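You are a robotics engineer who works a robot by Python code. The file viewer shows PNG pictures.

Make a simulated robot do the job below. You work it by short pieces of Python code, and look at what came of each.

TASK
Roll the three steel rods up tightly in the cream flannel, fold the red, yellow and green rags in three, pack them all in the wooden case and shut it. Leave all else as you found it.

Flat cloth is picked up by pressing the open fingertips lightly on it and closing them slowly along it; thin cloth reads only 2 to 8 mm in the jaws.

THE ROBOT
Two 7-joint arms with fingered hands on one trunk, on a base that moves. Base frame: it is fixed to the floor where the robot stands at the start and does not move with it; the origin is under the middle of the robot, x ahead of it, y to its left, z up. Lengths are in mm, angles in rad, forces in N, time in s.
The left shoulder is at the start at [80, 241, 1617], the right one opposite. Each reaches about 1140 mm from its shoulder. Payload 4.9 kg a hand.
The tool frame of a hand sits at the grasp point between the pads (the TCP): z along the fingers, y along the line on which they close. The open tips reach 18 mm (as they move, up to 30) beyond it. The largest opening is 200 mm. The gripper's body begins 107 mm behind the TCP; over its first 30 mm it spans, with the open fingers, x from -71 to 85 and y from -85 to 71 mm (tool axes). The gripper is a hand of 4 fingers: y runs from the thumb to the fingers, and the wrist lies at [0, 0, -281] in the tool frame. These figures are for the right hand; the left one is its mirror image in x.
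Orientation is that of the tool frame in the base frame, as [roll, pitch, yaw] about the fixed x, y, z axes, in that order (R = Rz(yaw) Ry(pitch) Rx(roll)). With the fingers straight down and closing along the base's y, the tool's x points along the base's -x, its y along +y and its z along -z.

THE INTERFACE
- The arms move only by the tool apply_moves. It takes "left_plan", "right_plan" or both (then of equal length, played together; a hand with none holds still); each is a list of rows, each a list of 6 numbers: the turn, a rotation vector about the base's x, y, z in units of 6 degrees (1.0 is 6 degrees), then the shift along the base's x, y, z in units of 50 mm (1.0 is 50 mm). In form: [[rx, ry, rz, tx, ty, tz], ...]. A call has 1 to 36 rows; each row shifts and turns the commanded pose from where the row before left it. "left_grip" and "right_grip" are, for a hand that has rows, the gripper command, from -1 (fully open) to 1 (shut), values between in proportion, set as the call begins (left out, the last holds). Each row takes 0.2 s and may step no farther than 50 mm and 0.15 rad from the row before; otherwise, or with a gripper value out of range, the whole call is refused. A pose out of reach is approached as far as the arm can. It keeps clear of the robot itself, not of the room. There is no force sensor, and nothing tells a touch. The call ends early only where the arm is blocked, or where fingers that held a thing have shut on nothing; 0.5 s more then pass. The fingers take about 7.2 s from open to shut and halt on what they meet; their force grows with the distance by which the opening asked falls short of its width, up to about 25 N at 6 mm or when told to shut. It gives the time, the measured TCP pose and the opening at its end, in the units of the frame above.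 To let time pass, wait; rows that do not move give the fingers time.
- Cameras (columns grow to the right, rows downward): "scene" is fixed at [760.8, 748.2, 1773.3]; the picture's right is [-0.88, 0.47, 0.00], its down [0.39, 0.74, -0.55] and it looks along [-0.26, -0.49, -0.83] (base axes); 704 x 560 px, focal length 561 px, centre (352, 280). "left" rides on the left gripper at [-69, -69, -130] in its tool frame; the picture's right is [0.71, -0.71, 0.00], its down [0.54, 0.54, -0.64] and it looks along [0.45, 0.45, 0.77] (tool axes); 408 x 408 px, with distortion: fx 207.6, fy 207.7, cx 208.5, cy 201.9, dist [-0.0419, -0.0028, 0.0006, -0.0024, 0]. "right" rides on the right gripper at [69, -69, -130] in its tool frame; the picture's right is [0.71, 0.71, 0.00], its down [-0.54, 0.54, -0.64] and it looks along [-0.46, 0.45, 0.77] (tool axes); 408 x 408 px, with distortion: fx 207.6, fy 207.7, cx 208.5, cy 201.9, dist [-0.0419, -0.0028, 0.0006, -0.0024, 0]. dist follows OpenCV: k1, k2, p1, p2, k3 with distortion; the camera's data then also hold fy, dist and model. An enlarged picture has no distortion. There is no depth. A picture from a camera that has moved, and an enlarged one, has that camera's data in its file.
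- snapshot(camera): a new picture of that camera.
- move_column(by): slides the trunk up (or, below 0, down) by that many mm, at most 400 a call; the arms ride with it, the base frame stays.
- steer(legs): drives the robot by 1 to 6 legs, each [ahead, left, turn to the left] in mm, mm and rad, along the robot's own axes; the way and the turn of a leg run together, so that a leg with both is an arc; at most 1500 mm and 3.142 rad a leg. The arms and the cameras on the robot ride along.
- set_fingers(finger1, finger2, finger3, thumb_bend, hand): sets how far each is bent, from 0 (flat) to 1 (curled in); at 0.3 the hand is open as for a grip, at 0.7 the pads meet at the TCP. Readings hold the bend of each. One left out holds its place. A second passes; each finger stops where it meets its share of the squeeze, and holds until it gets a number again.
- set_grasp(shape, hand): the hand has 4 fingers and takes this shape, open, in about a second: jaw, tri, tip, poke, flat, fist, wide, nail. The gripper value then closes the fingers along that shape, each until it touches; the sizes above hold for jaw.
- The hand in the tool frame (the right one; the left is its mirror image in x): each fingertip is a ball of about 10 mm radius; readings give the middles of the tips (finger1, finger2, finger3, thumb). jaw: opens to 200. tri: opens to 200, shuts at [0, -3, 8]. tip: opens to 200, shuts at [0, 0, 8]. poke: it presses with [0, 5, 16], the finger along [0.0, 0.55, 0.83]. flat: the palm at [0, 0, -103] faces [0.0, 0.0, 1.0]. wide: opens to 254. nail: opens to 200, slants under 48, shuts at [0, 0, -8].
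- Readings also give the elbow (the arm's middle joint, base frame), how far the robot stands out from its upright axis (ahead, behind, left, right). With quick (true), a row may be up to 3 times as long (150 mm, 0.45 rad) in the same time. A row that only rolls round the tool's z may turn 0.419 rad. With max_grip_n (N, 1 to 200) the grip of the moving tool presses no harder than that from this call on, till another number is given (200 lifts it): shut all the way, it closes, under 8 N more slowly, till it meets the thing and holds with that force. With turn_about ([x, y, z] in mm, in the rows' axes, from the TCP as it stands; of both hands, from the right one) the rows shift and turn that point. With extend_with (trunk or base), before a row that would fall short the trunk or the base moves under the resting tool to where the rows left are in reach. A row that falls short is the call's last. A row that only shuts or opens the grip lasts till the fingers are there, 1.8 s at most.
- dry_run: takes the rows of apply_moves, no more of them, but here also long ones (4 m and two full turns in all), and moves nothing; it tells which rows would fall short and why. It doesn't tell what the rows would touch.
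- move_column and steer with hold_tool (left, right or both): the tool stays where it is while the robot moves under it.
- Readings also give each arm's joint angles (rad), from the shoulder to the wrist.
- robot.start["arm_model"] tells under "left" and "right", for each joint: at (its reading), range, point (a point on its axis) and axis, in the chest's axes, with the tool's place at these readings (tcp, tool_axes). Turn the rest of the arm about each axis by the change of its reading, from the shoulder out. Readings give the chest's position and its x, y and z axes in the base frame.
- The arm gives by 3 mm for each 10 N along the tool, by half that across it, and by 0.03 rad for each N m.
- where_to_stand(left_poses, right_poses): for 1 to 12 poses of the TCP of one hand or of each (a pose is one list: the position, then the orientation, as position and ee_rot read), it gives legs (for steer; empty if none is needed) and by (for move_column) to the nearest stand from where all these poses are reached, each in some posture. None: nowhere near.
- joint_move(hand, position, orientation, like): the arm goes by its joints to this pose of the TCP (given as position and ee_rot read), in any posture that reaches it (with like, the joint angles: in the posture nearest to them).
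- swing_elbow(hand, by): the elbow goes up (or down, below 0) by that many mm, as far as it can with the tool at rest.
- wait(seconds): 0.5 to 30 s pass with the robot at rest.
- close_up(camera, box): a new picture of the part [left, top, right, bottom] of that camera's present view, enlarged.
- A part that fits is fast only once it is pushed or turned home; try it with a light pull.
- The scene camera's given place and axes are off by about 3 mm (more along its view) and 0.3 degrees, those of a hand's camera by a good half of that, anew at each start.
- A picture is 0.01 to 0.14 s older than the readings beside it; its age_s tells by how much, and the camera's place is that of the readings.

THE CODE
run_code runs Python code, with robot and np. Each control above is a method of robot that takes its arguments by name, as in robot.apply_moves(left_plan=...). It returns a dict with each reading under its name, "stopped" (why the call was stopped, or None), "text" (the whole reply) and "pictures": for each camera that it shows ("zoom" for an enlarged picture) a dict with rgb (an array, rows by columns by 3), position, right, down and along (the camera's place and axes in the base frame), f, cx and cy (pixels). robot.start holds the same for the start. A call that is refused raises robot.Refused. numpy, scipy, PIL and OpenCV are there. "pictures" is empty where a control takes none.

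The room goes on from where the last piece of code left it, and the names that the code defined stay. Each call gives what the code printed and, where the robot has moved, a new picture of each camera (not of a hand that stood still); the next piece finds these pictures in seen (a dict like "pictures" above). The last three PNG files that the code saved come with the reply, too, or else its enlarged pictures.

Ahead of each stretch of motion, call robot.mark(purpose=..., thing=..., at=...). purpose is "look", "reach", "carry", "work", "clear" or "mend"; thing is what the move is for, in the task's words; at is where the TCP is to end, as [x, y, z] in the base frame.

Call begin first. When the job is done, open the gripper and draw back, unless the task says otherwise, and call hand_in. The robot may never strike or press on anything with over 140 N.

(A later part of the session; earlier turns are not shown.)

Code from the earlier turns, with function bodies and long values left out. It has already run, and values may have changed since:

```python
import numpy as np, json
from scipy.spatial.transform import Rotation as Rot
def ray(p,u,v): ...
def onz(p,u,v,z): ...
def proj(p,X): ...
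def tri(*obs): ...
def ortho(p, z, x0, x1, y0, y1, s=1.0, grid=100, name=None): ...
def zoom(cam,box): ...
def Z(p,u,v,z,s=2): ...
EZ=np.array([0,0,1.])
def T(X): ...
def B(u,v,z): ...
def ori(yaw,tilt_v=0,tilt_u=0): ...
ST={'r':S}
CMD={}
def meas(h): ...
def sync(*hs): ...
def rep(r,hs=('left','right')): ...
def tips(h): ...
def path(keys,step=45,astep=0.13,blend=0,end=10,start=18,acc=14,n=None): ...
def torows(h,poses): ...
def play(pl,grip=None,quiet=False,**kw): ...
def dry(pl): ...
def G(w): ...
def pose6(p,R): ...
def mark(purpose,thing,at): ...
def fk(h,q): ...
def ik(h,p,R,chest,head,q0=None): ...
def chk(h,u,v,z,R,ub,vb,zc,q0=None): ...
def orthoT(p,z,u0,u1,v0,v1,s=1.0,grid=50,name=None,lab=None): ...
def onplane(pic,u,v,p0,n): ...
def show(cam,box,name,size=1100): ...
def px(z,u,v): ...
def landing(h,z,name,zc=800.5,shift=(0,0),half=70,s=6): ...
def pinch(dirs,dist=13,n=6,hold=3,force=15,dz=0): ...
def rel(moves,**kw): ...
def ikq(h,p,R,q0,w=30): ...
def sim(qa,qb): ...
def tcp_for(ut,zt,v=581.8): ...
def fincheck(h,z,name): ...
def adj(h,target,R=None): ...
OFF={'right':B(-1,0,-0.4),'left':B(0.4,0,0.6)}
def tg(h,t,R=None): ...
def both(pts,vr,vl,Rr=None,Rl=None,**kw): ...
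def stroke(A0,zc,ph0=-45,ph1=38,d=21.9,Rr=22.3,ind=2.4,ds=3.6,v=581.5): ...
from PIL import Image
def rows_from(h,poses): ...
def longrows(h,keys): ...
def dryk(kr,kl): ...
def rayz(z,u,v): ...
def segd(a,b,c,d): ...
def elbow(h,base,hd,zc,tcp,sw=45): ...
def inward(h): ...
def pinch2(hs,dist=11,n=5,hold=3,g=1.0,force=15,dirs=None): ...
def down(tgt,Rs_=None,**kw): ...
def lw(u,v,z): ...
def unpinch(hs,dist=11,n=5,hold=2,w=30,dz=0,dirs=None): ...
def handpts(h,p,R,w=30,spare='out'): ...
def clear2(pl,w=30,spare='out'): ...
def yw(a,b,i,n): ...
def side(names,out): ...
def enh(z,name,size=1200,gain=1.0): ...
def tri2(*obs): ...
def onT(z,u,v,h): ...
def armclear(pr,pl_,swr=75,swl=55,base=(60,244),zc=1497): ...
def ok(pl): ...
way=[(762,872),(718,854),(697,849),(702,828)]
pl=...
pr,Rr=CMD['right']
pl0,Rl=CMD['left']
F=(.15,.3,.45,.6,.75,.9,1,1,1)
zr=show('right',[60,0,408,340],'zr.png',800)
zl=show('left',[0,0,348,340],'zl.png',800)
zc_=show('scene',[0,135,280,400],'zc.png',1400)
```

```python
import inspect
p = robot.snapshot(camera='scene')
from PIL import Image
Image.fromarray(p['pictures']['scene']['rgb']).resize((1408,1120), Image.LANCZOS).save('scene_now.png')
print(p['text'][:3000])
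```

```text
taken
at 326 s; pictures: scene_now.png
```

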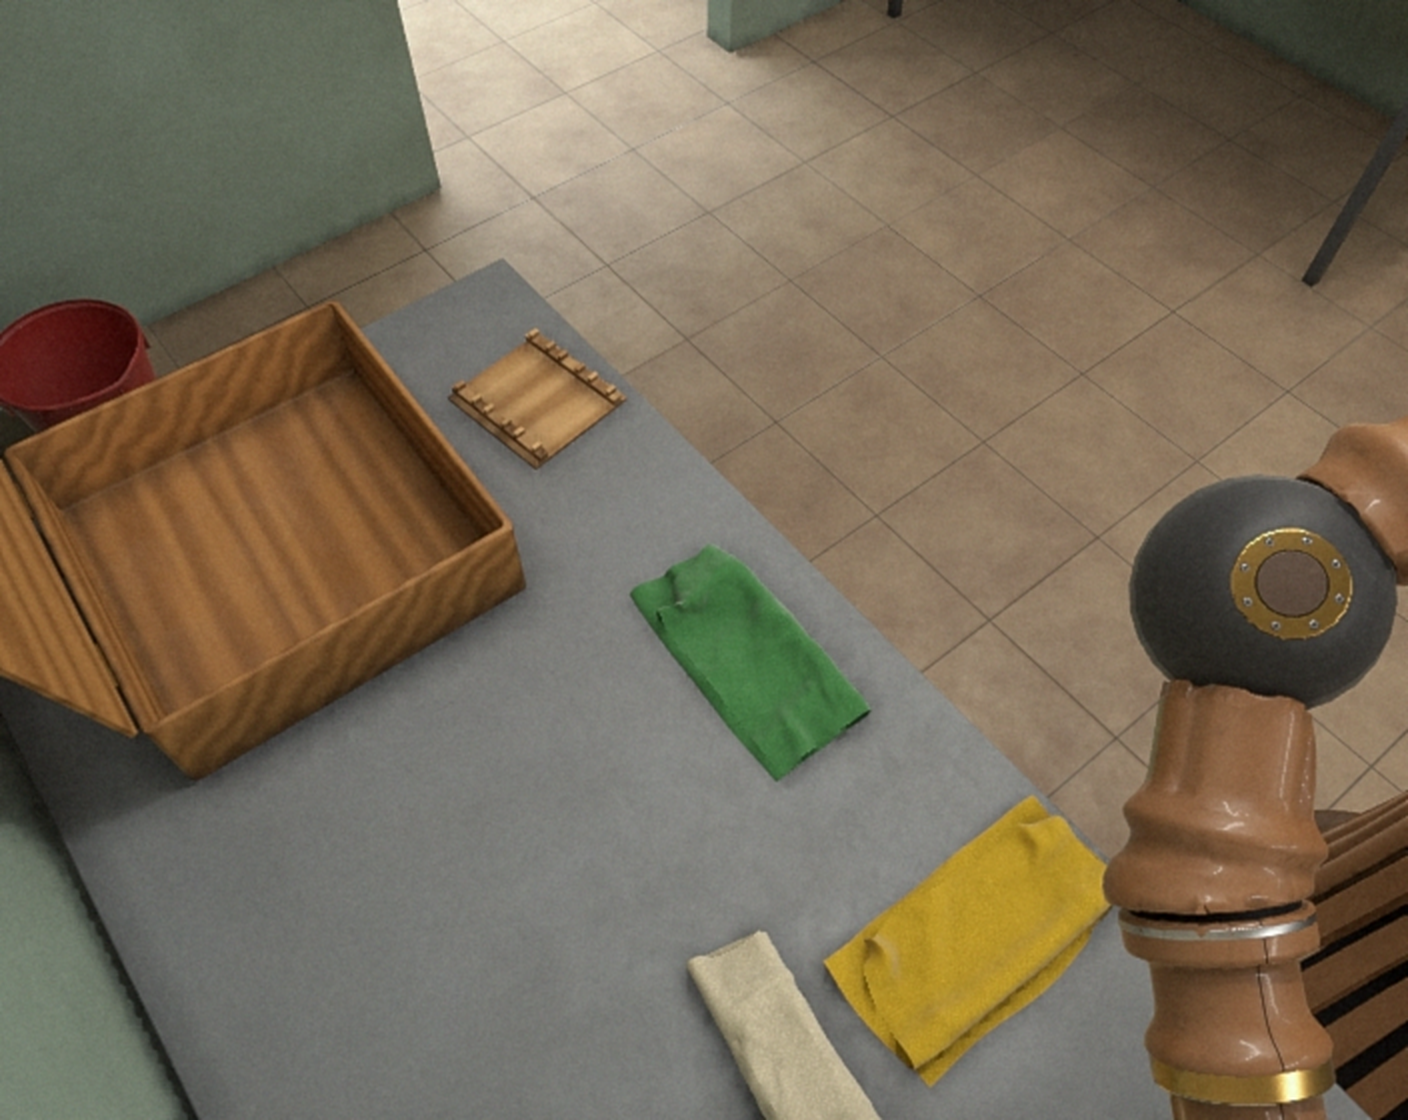

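```python
pl_=robot.snapshot(camera='left')['pictures']['left']; pr_=robot.snapshot(camera='right')['pictures']['right']
Image.fromarray(np.hstack([pl_['rgb'],pr_['rgb']])).resize((1632,816),Image.LANCZOS).save('hands.png')
print(ST['r'].keys())
```

```text
dict_keys(['stopped', 'text', 't', 'left_position', 'left_ee_rot', 'left_grip_width', 'left_shape', 'left_bend', 'left_fingertips', 'left_joint angles', 'left_elbow', 'right_position', 'right_ee_rot', 'right_grip_width', 'right_shape', 'right_bend', 'right_fingertips', 'right_joint angles', 'right_elbow', "left joints allow a turn about the tool's z of", "right joints allow a turn about the tool's z of", 'trunk travel left (down, up)', 'robot x, y, heading', 'stands out', 'chest position', 'chest axes', 'pictures'])
at 326 s; pictures: hands.png
```

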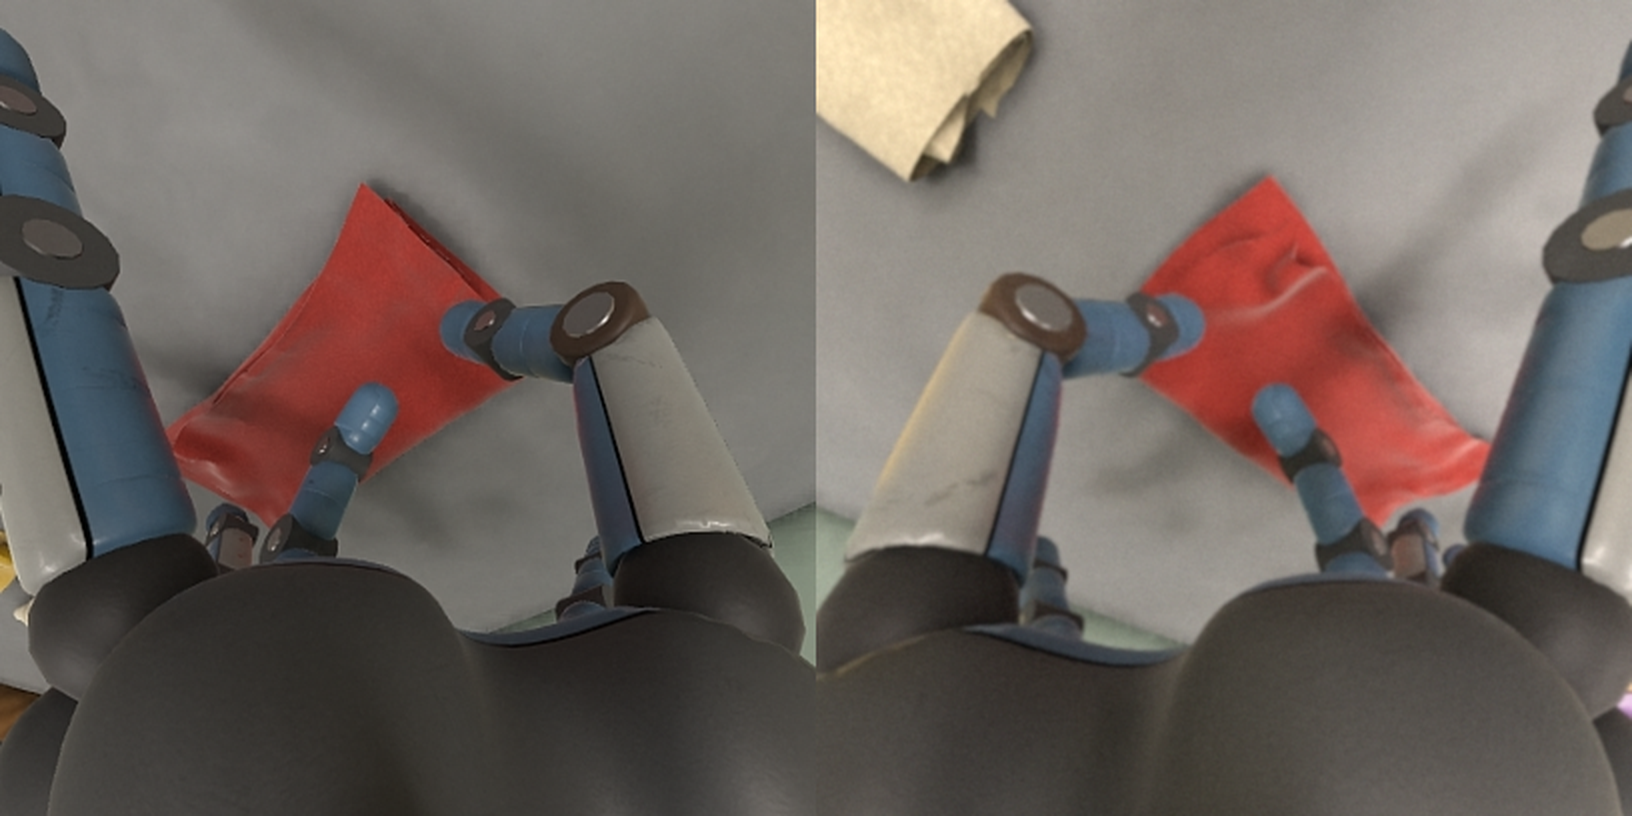

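```python
print(np.round(ST['r']['right_fingertips'],1), ST['r']['right_bend'])
print(np.round(ST['r']['left_fingertips'],1), ST['r']['left_bend'])
zl=zoom('left',[70,70,290,290]); zr=zoom('right',[130,70,350,290])
a=orthoT(zl,804,660,840,930,1090,4,grid=10,name='a.png'); b=orthoT(zr,804,660,840,770,930,4,grid=10,name='b.png')
side(['a.png','b.png'],'ab.png')
print(np.round(tips('left'),1),np.round(tips('right'),1))
```

```text
[[ 146.9    0.1  -13. ]
 [   0.3   27.     8.4]
 [-146.7   -0.2  -12.9]
 [  -0.2  -27.8    7.6]] [0.0, 0.63, 0.0, 0.63]
[[-145.4    0.4  -13.5]
 [  -0.3   26.2    8. ]
 [ 145.9   -0.2  -12.5]
 [  -0.3  -25.6    8.2]] [0.0, 0.63, 0.0, 0.63]
[[ 593.8 1024.   884.9]
 [ 738.9  998.4  863.4]
 [ 885.1 1024.9  883.9]
 [ 738.9 1050.2  863.2]] [[590.1 838.9 884.5]
 [736.7 865.3 863.1]
 [883.7 837.8 884.4]
 [737.1 810.5 863.9]]
at 326 s; pictures: a.png, b.png, ab.png
```

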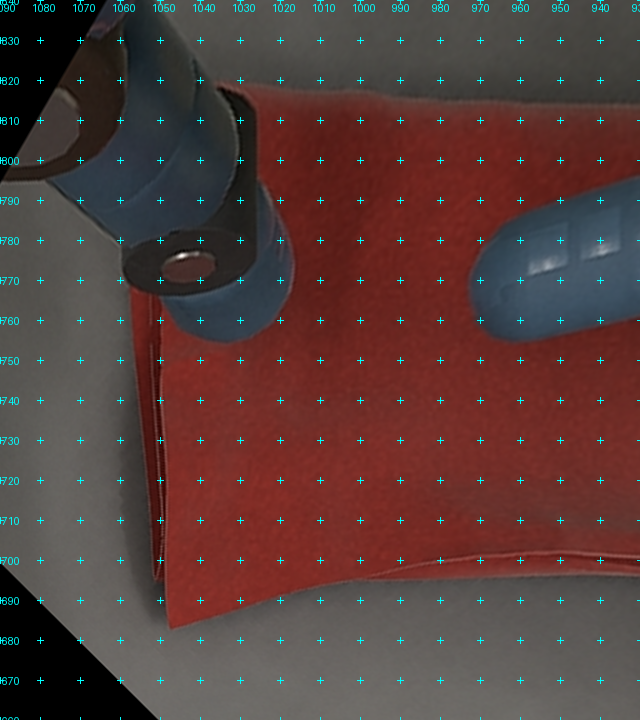

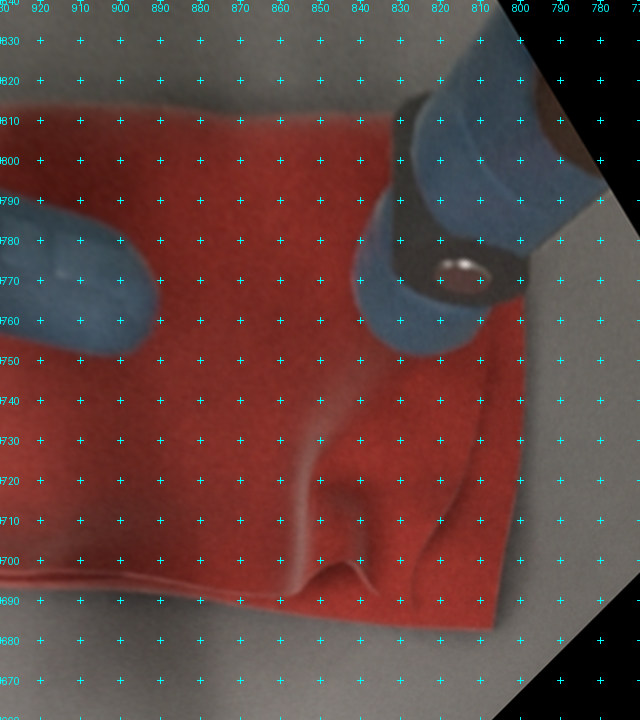

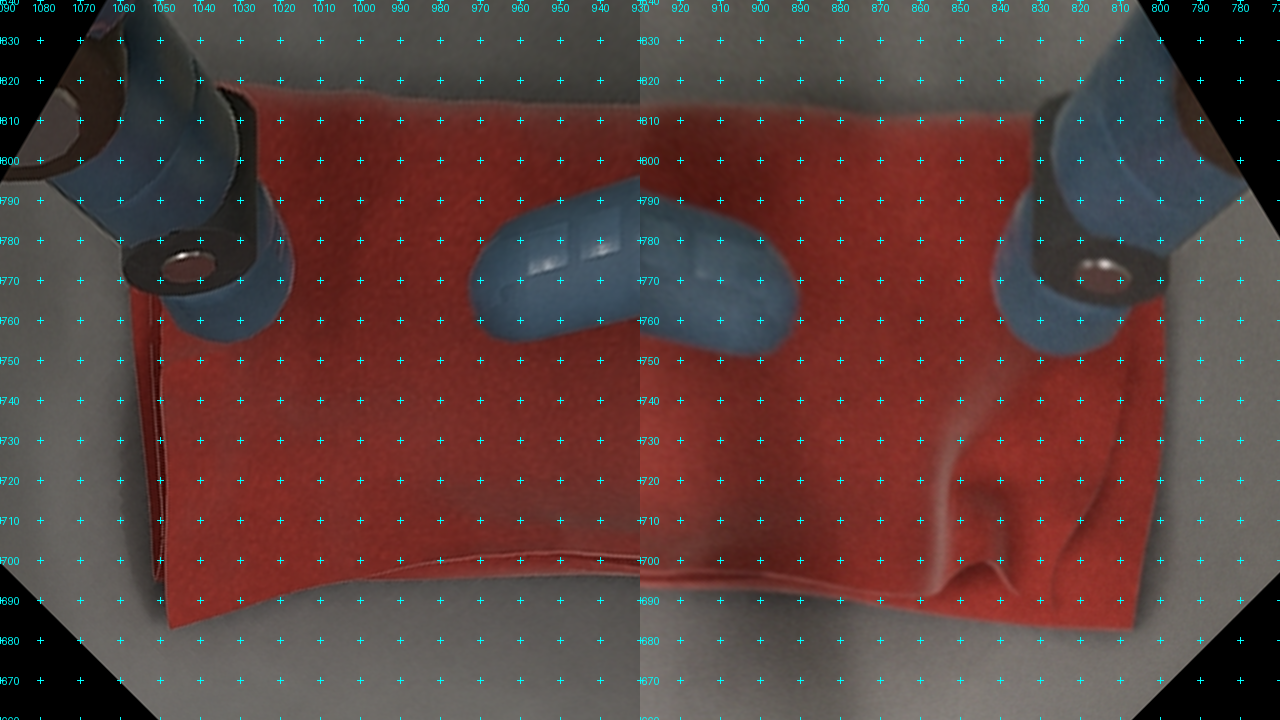

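```python
print(OFF)
RL=ori(-180,0,-3); RR=ori(0,0,3)
tl=(748,1031,826); tr=(748,823.5,826)
pl=path({'left':[adj('left',tl,RL)],'right':[adj('right',tr,RR)]},end=8)
print(len(pl['left']),clear2(pl,40), ok(pl))
mark('reach','red rag',B(748,823.5,818.2))
r=play(pl,grip={'left':G(40),'right':G(40)})
print(np.round(tips('left')[[1,3]],1),np.round(tips('right')[[1,3]],1))
zl=zoom('left',[110,90,310,290]); zr=zoom('right',[110,90,310,290])
landing('left',zl,'a.png',zc=802,half=60,s=5); landing('right',zr,'b.png',zc=802,half=60,s=5)
side(['a.png','b.png'],'ab.png')
```

```text
{'right': array([-0.7,  0.4, -0.4]), 'left': array([0.4, 0.1, 0.6])}
4 [38, 48, 56, 59] True
left t=327.5 T [ 748.4 1031.4  825.4] err [-0.   1.4 -0.3] rot err 0.2 w 40.0 tip bend [0.0, 0.62, 0.0, 0.62] q [0.417, 1.265, -2.093, 1.203, 1.477, -0.942, -0.688]
right t=327.5 T [747.9 823.5 826. ] err [-0.7  1.3 -0.7] rot err 0.2 w 40.6 tip bend [0.0, 0.62, 0.0, 0.62] q [0.414, 1.161, -1.929, 1.19, 1.314, -1.063, -0.658]
[[ 748.1 1001.6  819.5]
 [ 748.1 1060.7  815.9]] [[747.9 854.  819.1]
 [747.3 793.2 816.5]]
at 327 s; pictures: scene, right, left, a.png, b.png, ab.png
```

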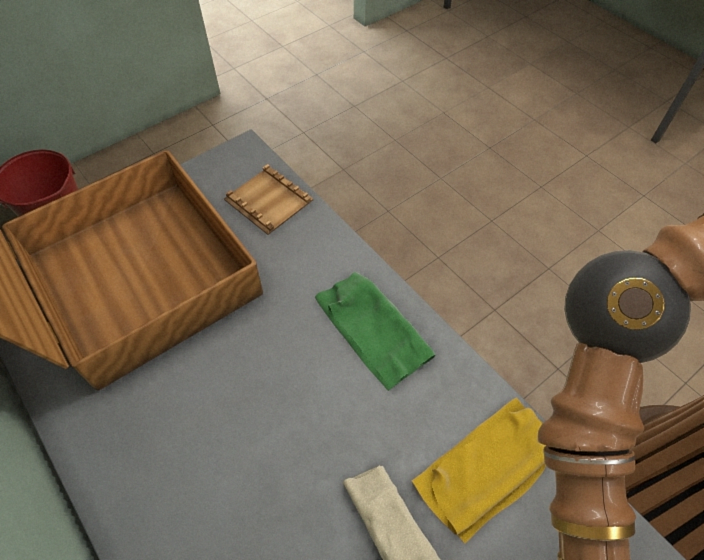

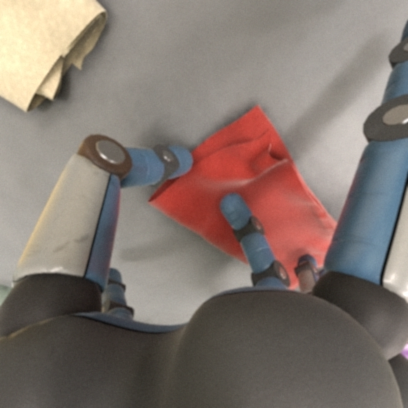

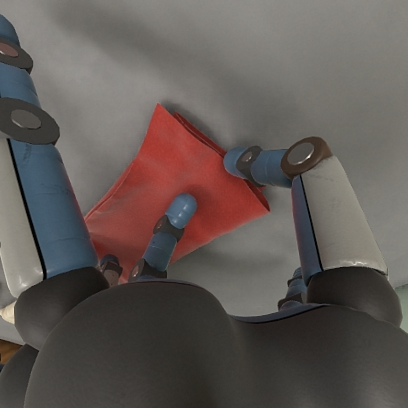

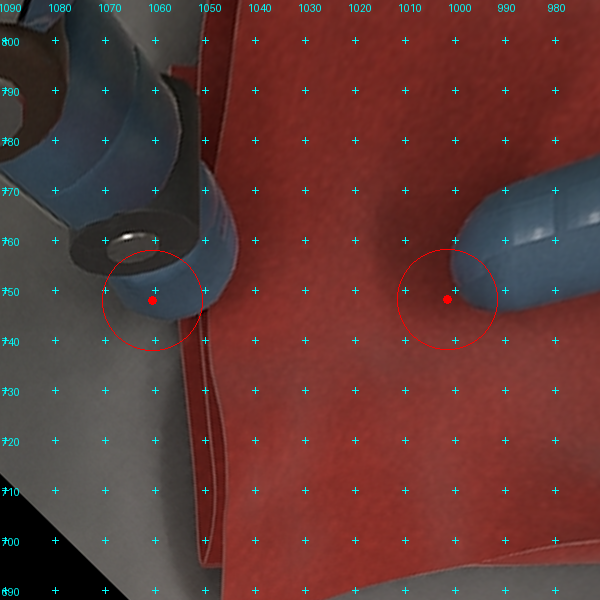

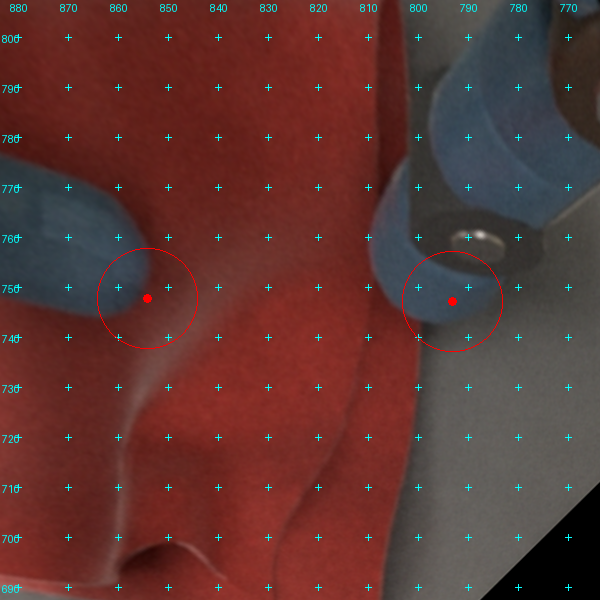

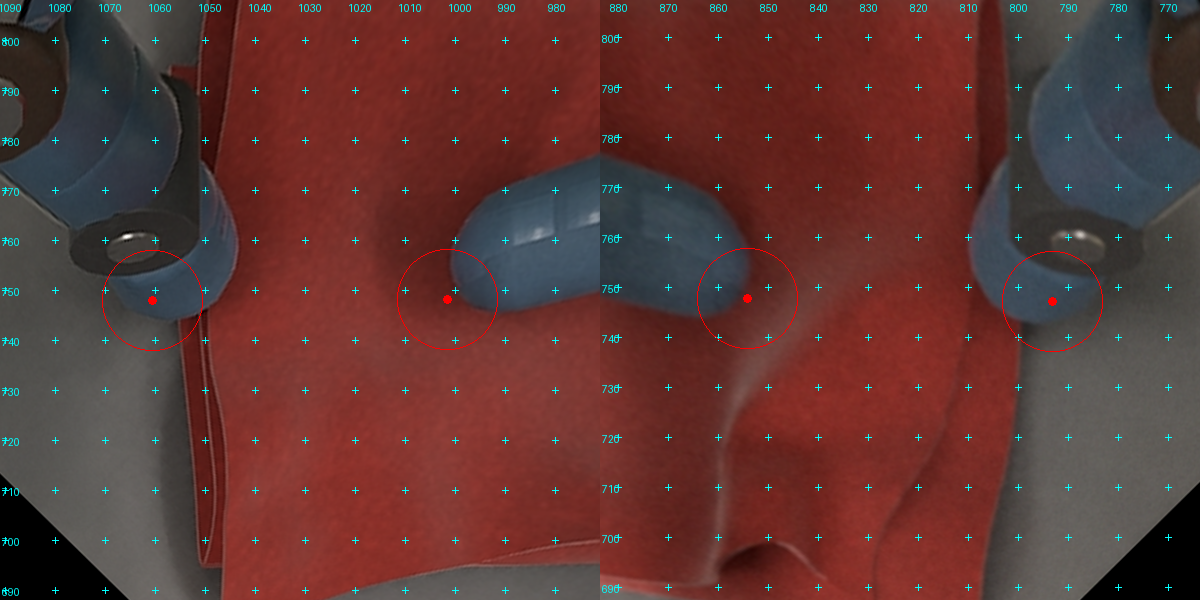

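```python
def tiltax(h): 
    a=np.cross(-EZ,inward(h)); return a/np.linalg.norm(a)
def pinch3(hs,dist=17,n=7,hold=3,dt=3,force=10):
    pl={}
    for h in hs:
        p,R=CMD[h]; d=inward(h); ax=tiltax(h); rows=[]
        for i in range(n+hold):
            f=min(1,(i+1)/n)
            rows.append((p+d*dist*f,Rot.from_rotvec(ax*np.radians(dt*f*f))*R))
        pl[h]=rows
    print('clear',clear2(pl,10,'in'))
    return play(pl,grip={h:1.0 for h in hs},max_grip_n=force)
r=down({'left':(748,1030.5,818.2),'right':(748,825,818.2)},n=2)
print(np.round(tips('left')[[1,3]],1),np.round(tips('right')[[1,3]],1))
r=pinch3(['left','right'])
print(np.round(tips('left')[[1,3]],1),np.round(tips('right')[[1,3]],1))
zl=zoom('left',[90,70,330,310]); zr=zoom('right',[90,70,330,310])
Image.fromarray(zl['rgb']).resize((800,800)).save('a.png'); Image.fromarray(zr['rgb']).resize((800,800)).save('b.png'); side(['a.png','b.png'],'ab.png')
```

```text
left t=328.3 T [ 747.9 1029.8  820.5] err [-0.1  0.7  2. ] rot err 0.2 w 40.5 tip bend [0.0, 0.62, 0.0, 0.62] q [0.408, 1.255, -2.093, 1.187, 1.471, -0.941, -0.691]
right t=328.3 T [748.1 824.2 820.3] err [-0.6  0.5  1.4] rot err 0.5 w 40.9 tip bend [0.0, 0.62, 0.0, 0.62] q [0.401, 1.15, -1.927, 1.169, 1.311, -1.059, -0.665]
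[[ 747.7 1000.1  814.4]
 [ 747.3 1058.9  811.5]] [[748.2 854.8 813.3]
 [748.6 795.7 812.6]]
clear [71, 67, 63, 59, 55, 51, 48, 48, 48, 48]
left t=330.8 T [ 747.9 1013.1  821.8] err [-0.1  1.   3.3] rot err 0.2 w 0.0 tip bend [0.17, 0.69, 0.17, 0.7] q [0.415, 1.236, -2.065, 1.185, 1.482, -0.92, -0.717]
right t=330.8 T [748.  841.7 820.2] err [-0.7  1.   1.3] rot err 0.3 w 1.9 tip bend [0.17, 0.7, 0.17, 0.69] q [0.396, 1.138, -1.911, 1.159, 1.339, -1.028, -0.688]
[[ 748.5 1001.9  813.3]
 [ 747.7 1021.7  811.7]] [[749.5 853.5 814.4]
 [747.9 832.3 811.2]]
at 331 s; pictures: scene, right, left, a.png, b.png, ab.png
```

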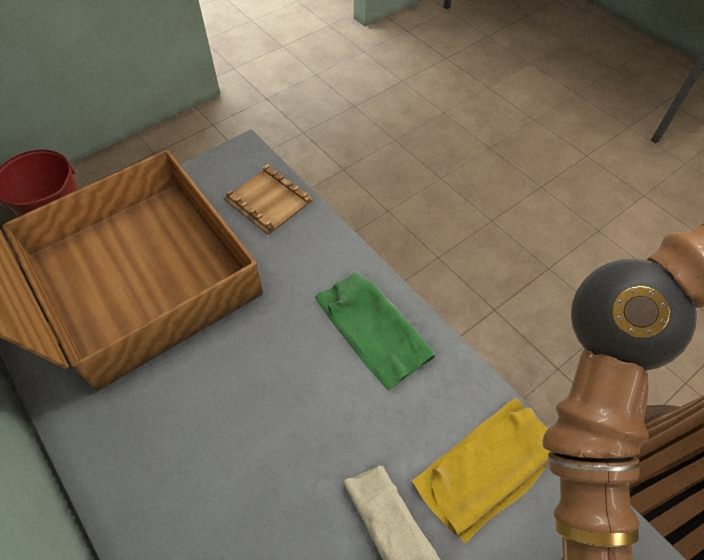

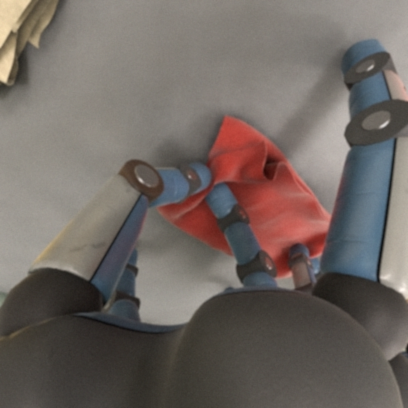

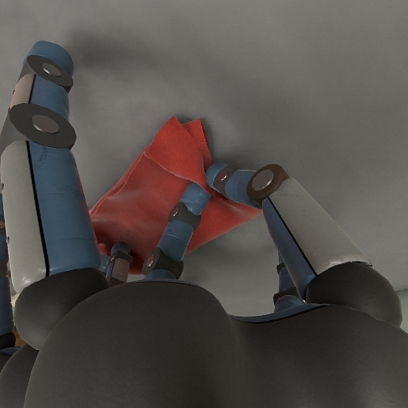

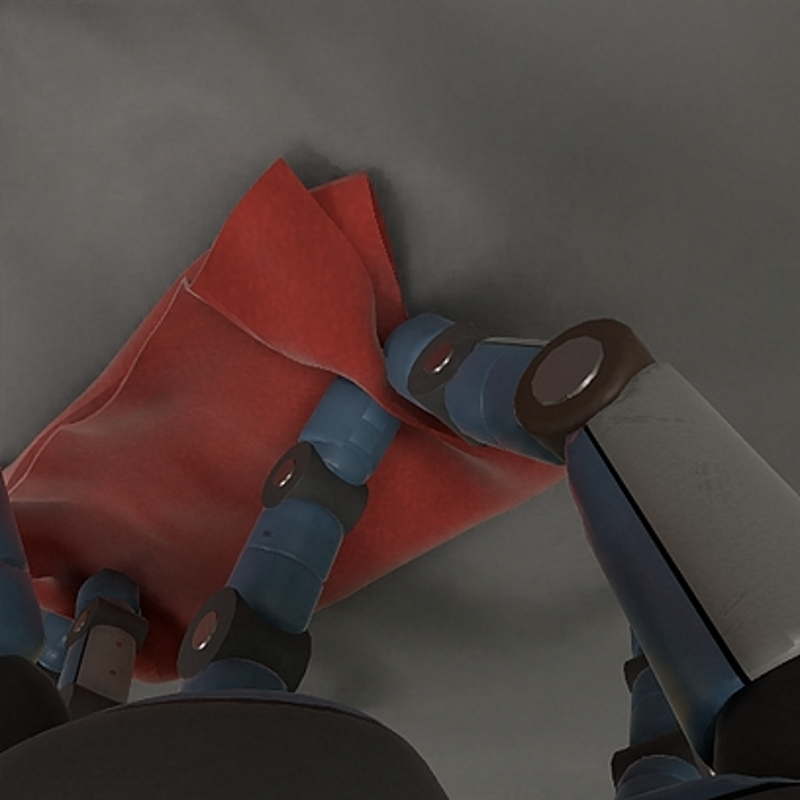

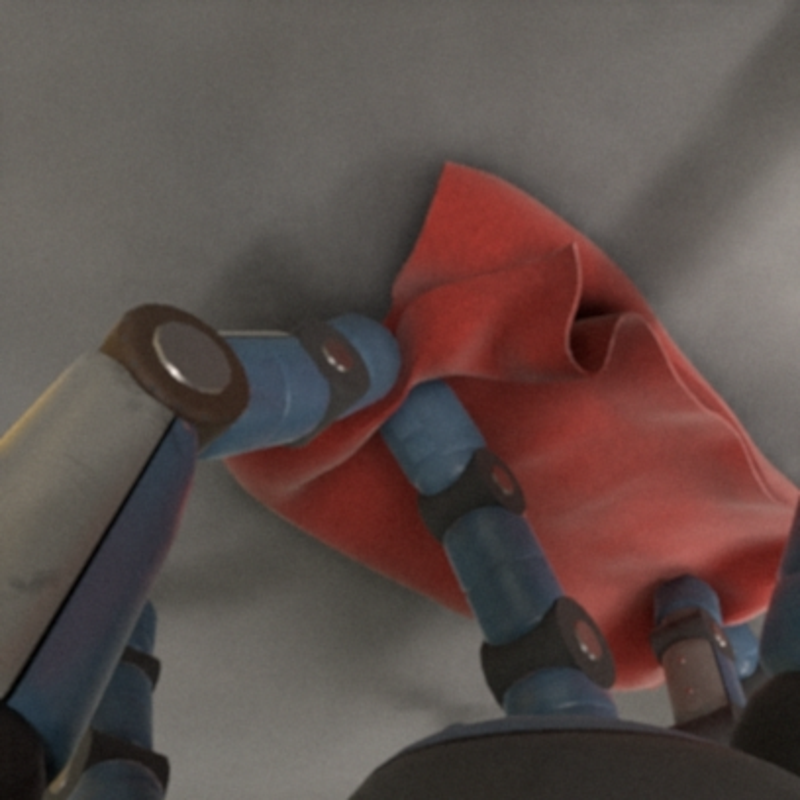

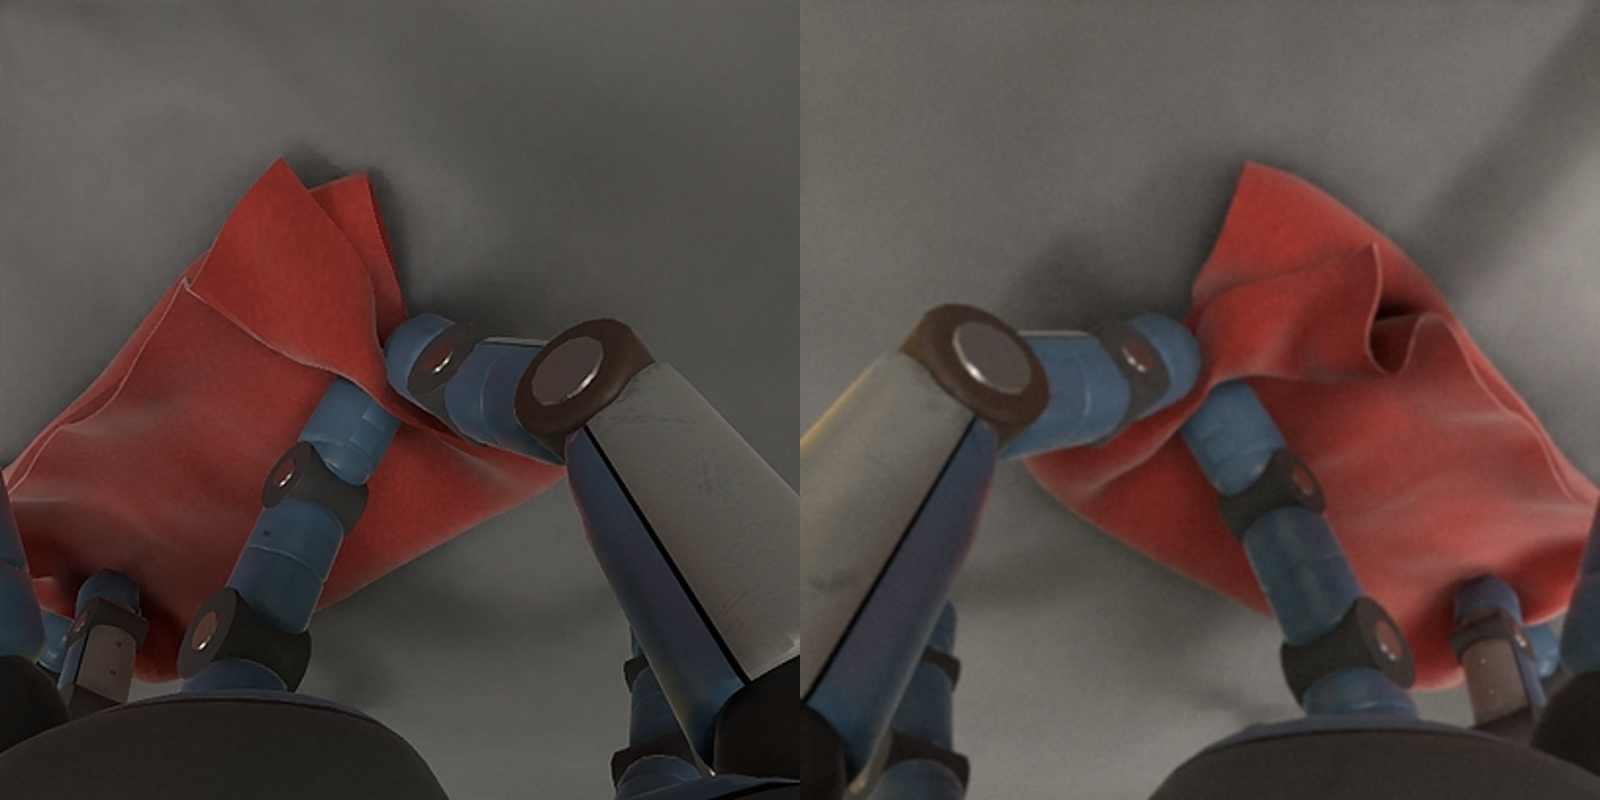

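```python
mark('carry','red rag',B(826,-184-85,830))
r=play(rel({'left':[(0,0,32)],'right':[(0,0,32)]},n=3))
def both(name='ab.png',box=(70,70,330,330),size=800):
    global zl,zr
    zl=zoom('left',box); zr=zoom('right',box)
    Image.fromarray(np.hstack([np.array(Image.fromarray(z['rgb']).resize((size,size),Image.LANCZOS)) for z in (zl,zr)])).save(name)
both()
print(zl['rgb'].shape)
```

```text
left t=332.3 T [ 748. 1013.  851.] err [0.  0.9 0.5] rot err 0.0 w 0.0 tip bend [0.26, 0.69, 0.26, 0.7] q [0.44, 1.288, -2.065, 1.262, 1.492, -0.939, -0.681]
right t=332.3 T [747.9 842.2 850.8] err [-0.8  1.5 -0.1] rot err 0.3 w 1.6 tip bend [0.26, 0.7, 0.26, 0.7] q [0.426, 1.183, -1.909, 1.241, 1.344, -1.059, -0.648]
(408, 408, 3)
at 332 s; pictures: scene, right, left, ab.png
```

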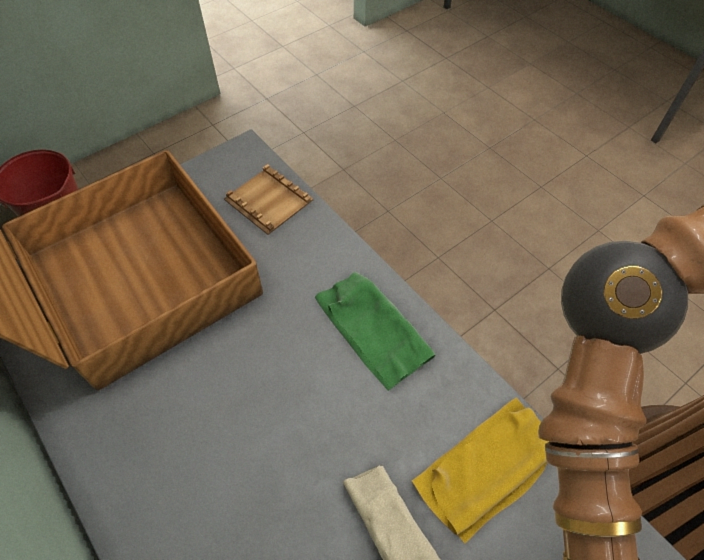

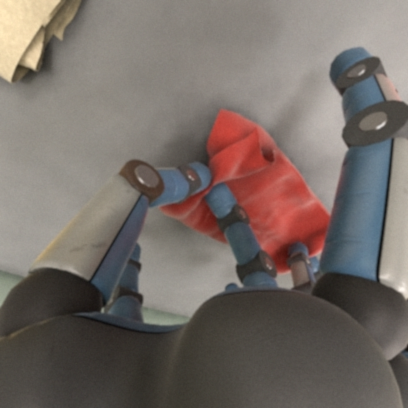

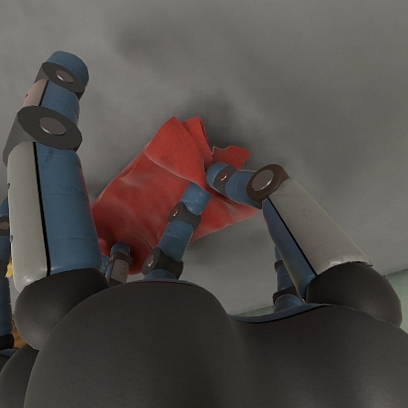

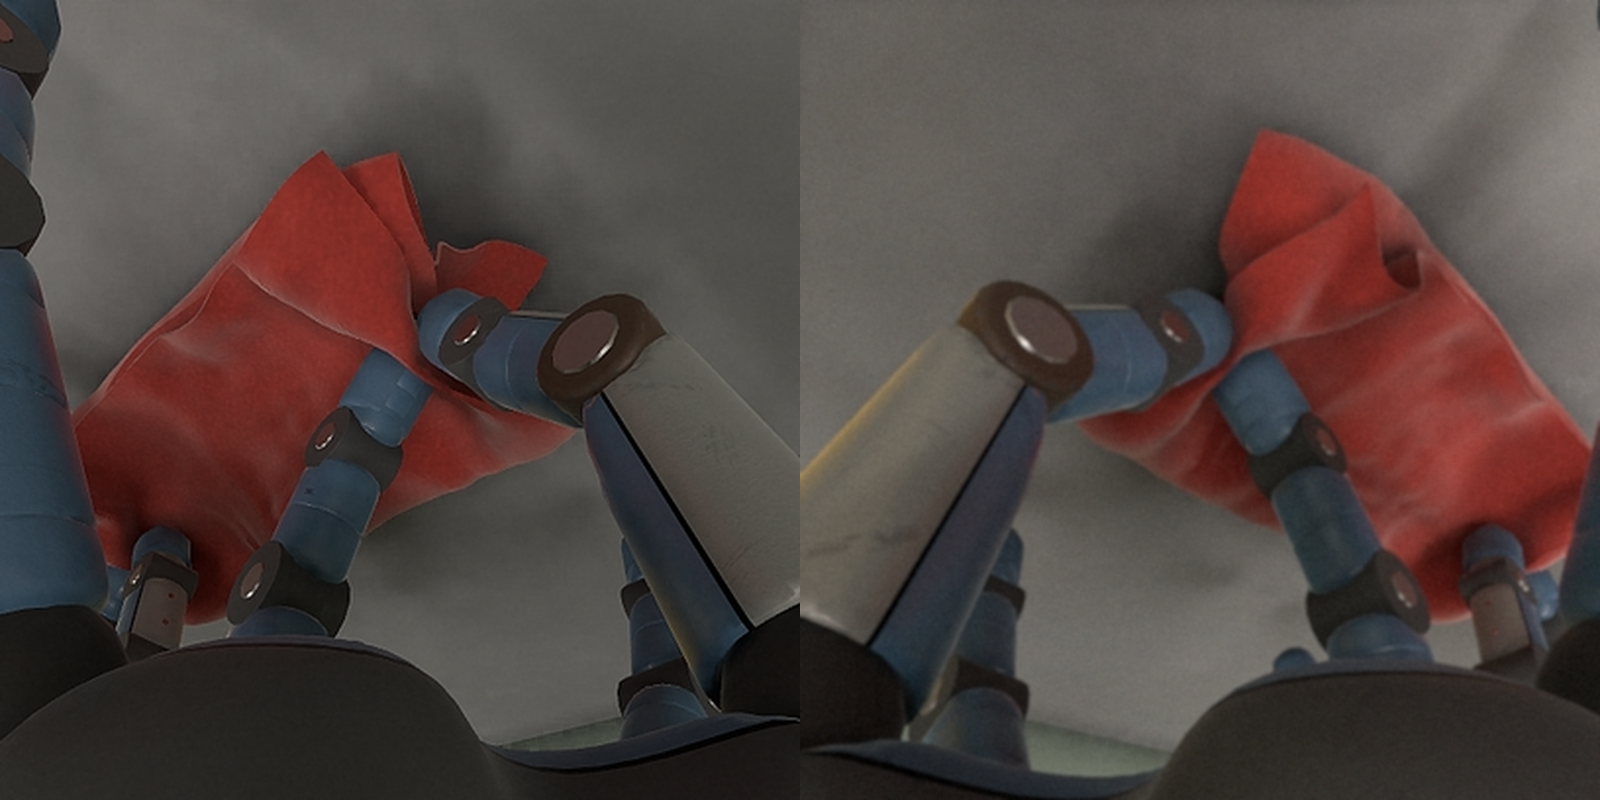

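```python
show('left',(160,100,270,210),'a.png',1000)
show('right',(250,210,360,320),'b.png',800)
show('left',(60,200,170,310),'c.png',800)
zl=zoom('left',(70,70,330,330))
print(T(np.array(zl['position'])))
# where would the hanging corner be at various heights
for (x,y) in [(546,257),(440,243),(398,153),(323,151)]:
    s=408/800
    print((x,y),[np.round(onT(zl,x*s,y*s,h),0) if False else None for h in (801,)])
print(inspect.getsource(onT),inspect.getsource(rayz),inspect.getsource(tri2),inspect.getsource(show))
```

```text
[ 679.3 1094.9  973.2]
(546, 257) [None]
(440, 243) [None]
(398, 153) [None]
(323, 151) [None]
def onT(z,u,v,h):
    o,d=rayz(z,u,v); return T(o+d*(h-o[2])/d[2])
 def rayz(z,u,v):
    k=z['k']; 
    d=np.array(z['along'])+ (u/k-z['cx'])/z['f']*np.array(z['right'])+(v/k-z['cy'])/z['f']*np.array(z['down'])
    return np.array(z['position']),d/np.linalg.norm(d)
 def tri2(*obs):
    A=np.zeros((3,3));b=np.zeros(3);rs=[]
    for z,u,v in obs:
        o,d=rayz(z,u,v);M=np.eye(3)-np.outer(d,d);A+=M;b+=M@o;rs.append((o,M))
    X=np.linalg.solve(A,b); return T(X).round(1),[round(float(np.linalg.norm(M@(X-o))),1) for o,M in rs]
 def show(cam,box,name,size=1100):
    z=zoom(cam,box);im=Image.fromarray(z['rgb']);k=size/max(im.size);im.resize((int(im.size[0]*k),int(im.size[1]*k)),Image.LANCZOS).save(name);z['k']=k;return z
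at 332 s; pictures: a.png, b.png, c.png
```

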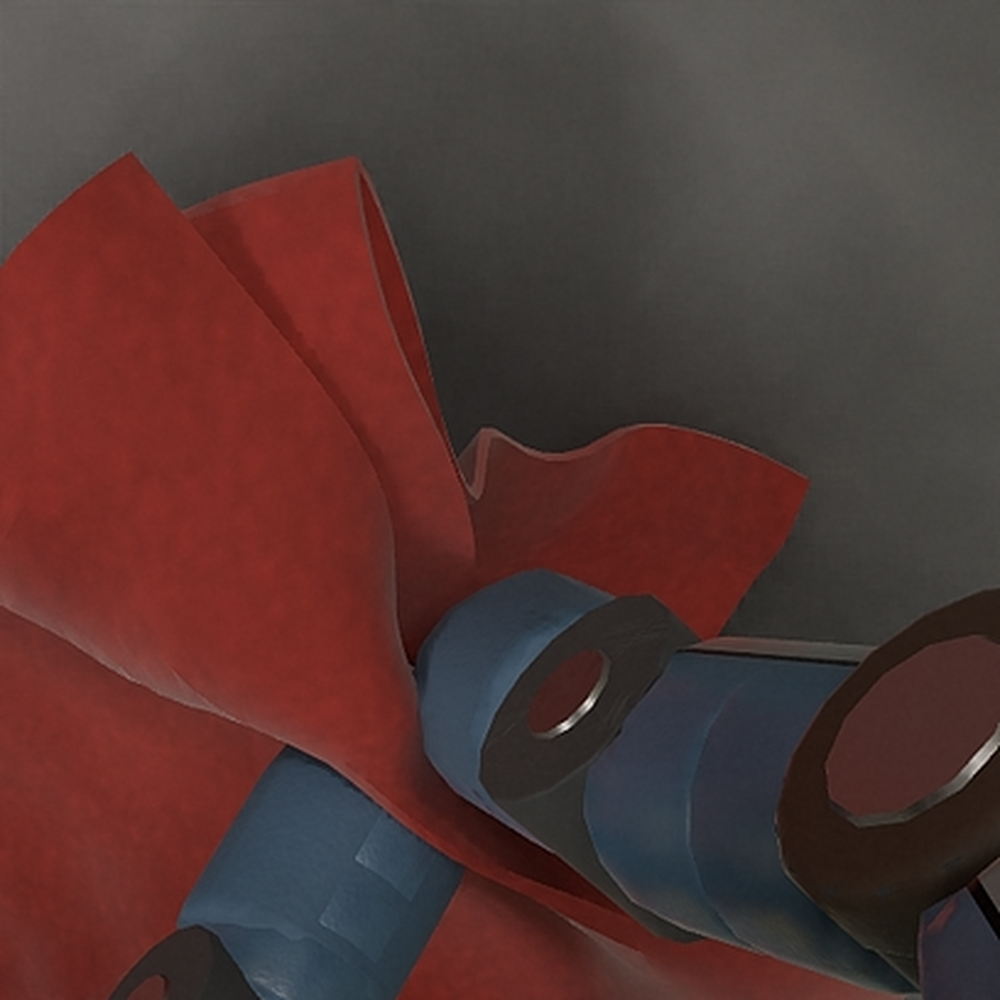

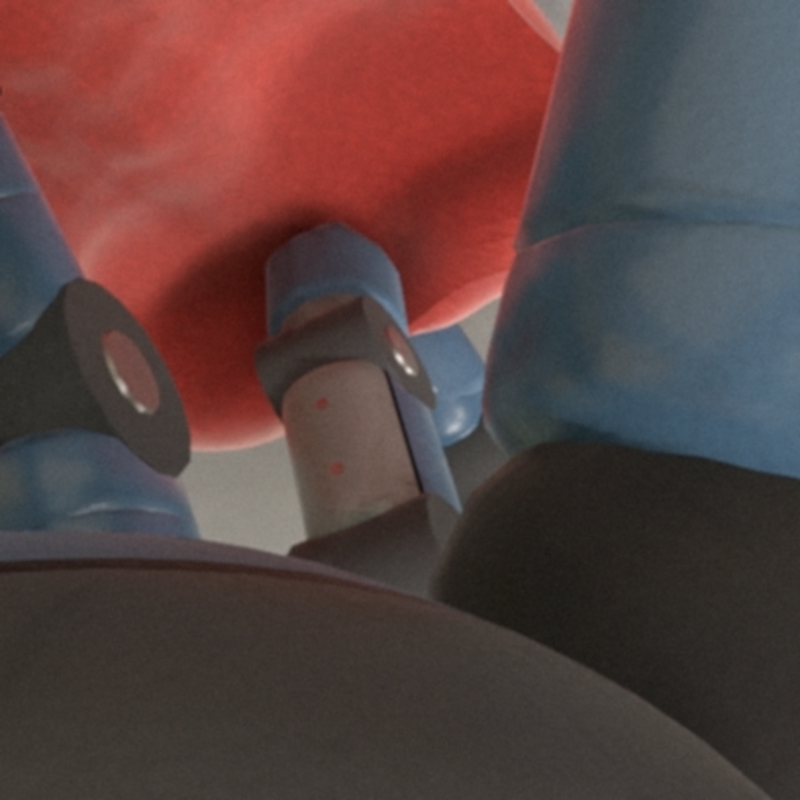

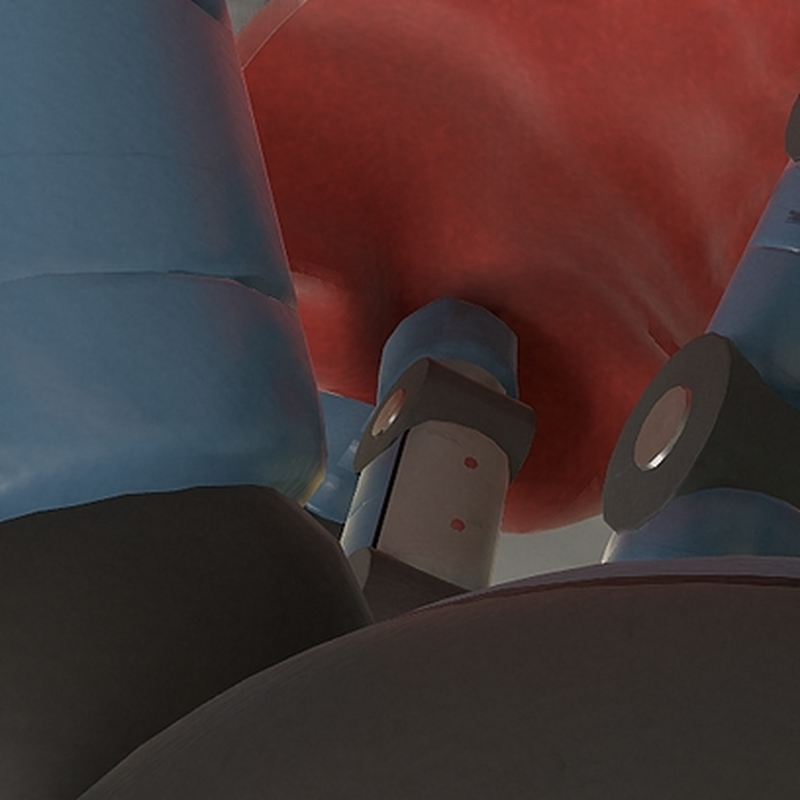

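```python
za=show('left',(160,100,270,210),'a.png',1000)
for (x,y) in [(808,480),(715,640),(650,425),(487,430),(475,497),(357,158),(132,152)]:
    print((x,y),[np.round(onT(za,x,y,h),0).tolist() for h in (801,815,830)])
zr=zoom('right',(70,70,330,330)); zl=zoom('left',(70,70,330,330))
orthoT(zl,801,640,860,900,1100,4,grid=20,name='a.png'); orthoT(zr,801,640,860,760,960,4,grid=20,name='b.png'); side(['a.png','b.png'],'ab.png')
show('right',(160,90,300,230),'c.png',1000)
```

```text
(808, 480) [[769.0, 1041.0, 801.0], [762.0, 1046.0, 815.0], [754.0, 1050.0, 830.0]]
(715, 640) [[778.0, 1021.0, 801.0], [770.0, 1027.0, 815.0], [762.0, 1034.0, 830.0]]
(650, 425) [[753.0, 1033.0, 801.0], [747.0, 1038.0, 815.0], [741.0, 1044.0, 830.0]]
(487, 430) [[742.0, 1021.0, 801.0], [737.0, 1027.0, 815.0], [732.0, 1033.0, 830.0]]
(475, 497) [[747.0, 1014.0, 801.0], [742.0, 1021.0, 815.0], [736.0, 1028.0, 830.0]]
(357, 158) [[714.0, 1031.0, 801.0], [711.0, 1036.0, 815.0], [708.0, 1042.0, 830.0]]
(132, 152) [[699.0, 1016.0, 801.0], [697.0, 1023.0, 815.0], [696.0, 1030.0, 830.0]]
at 332 s; pictures: b.png, ab.png, c.png
```

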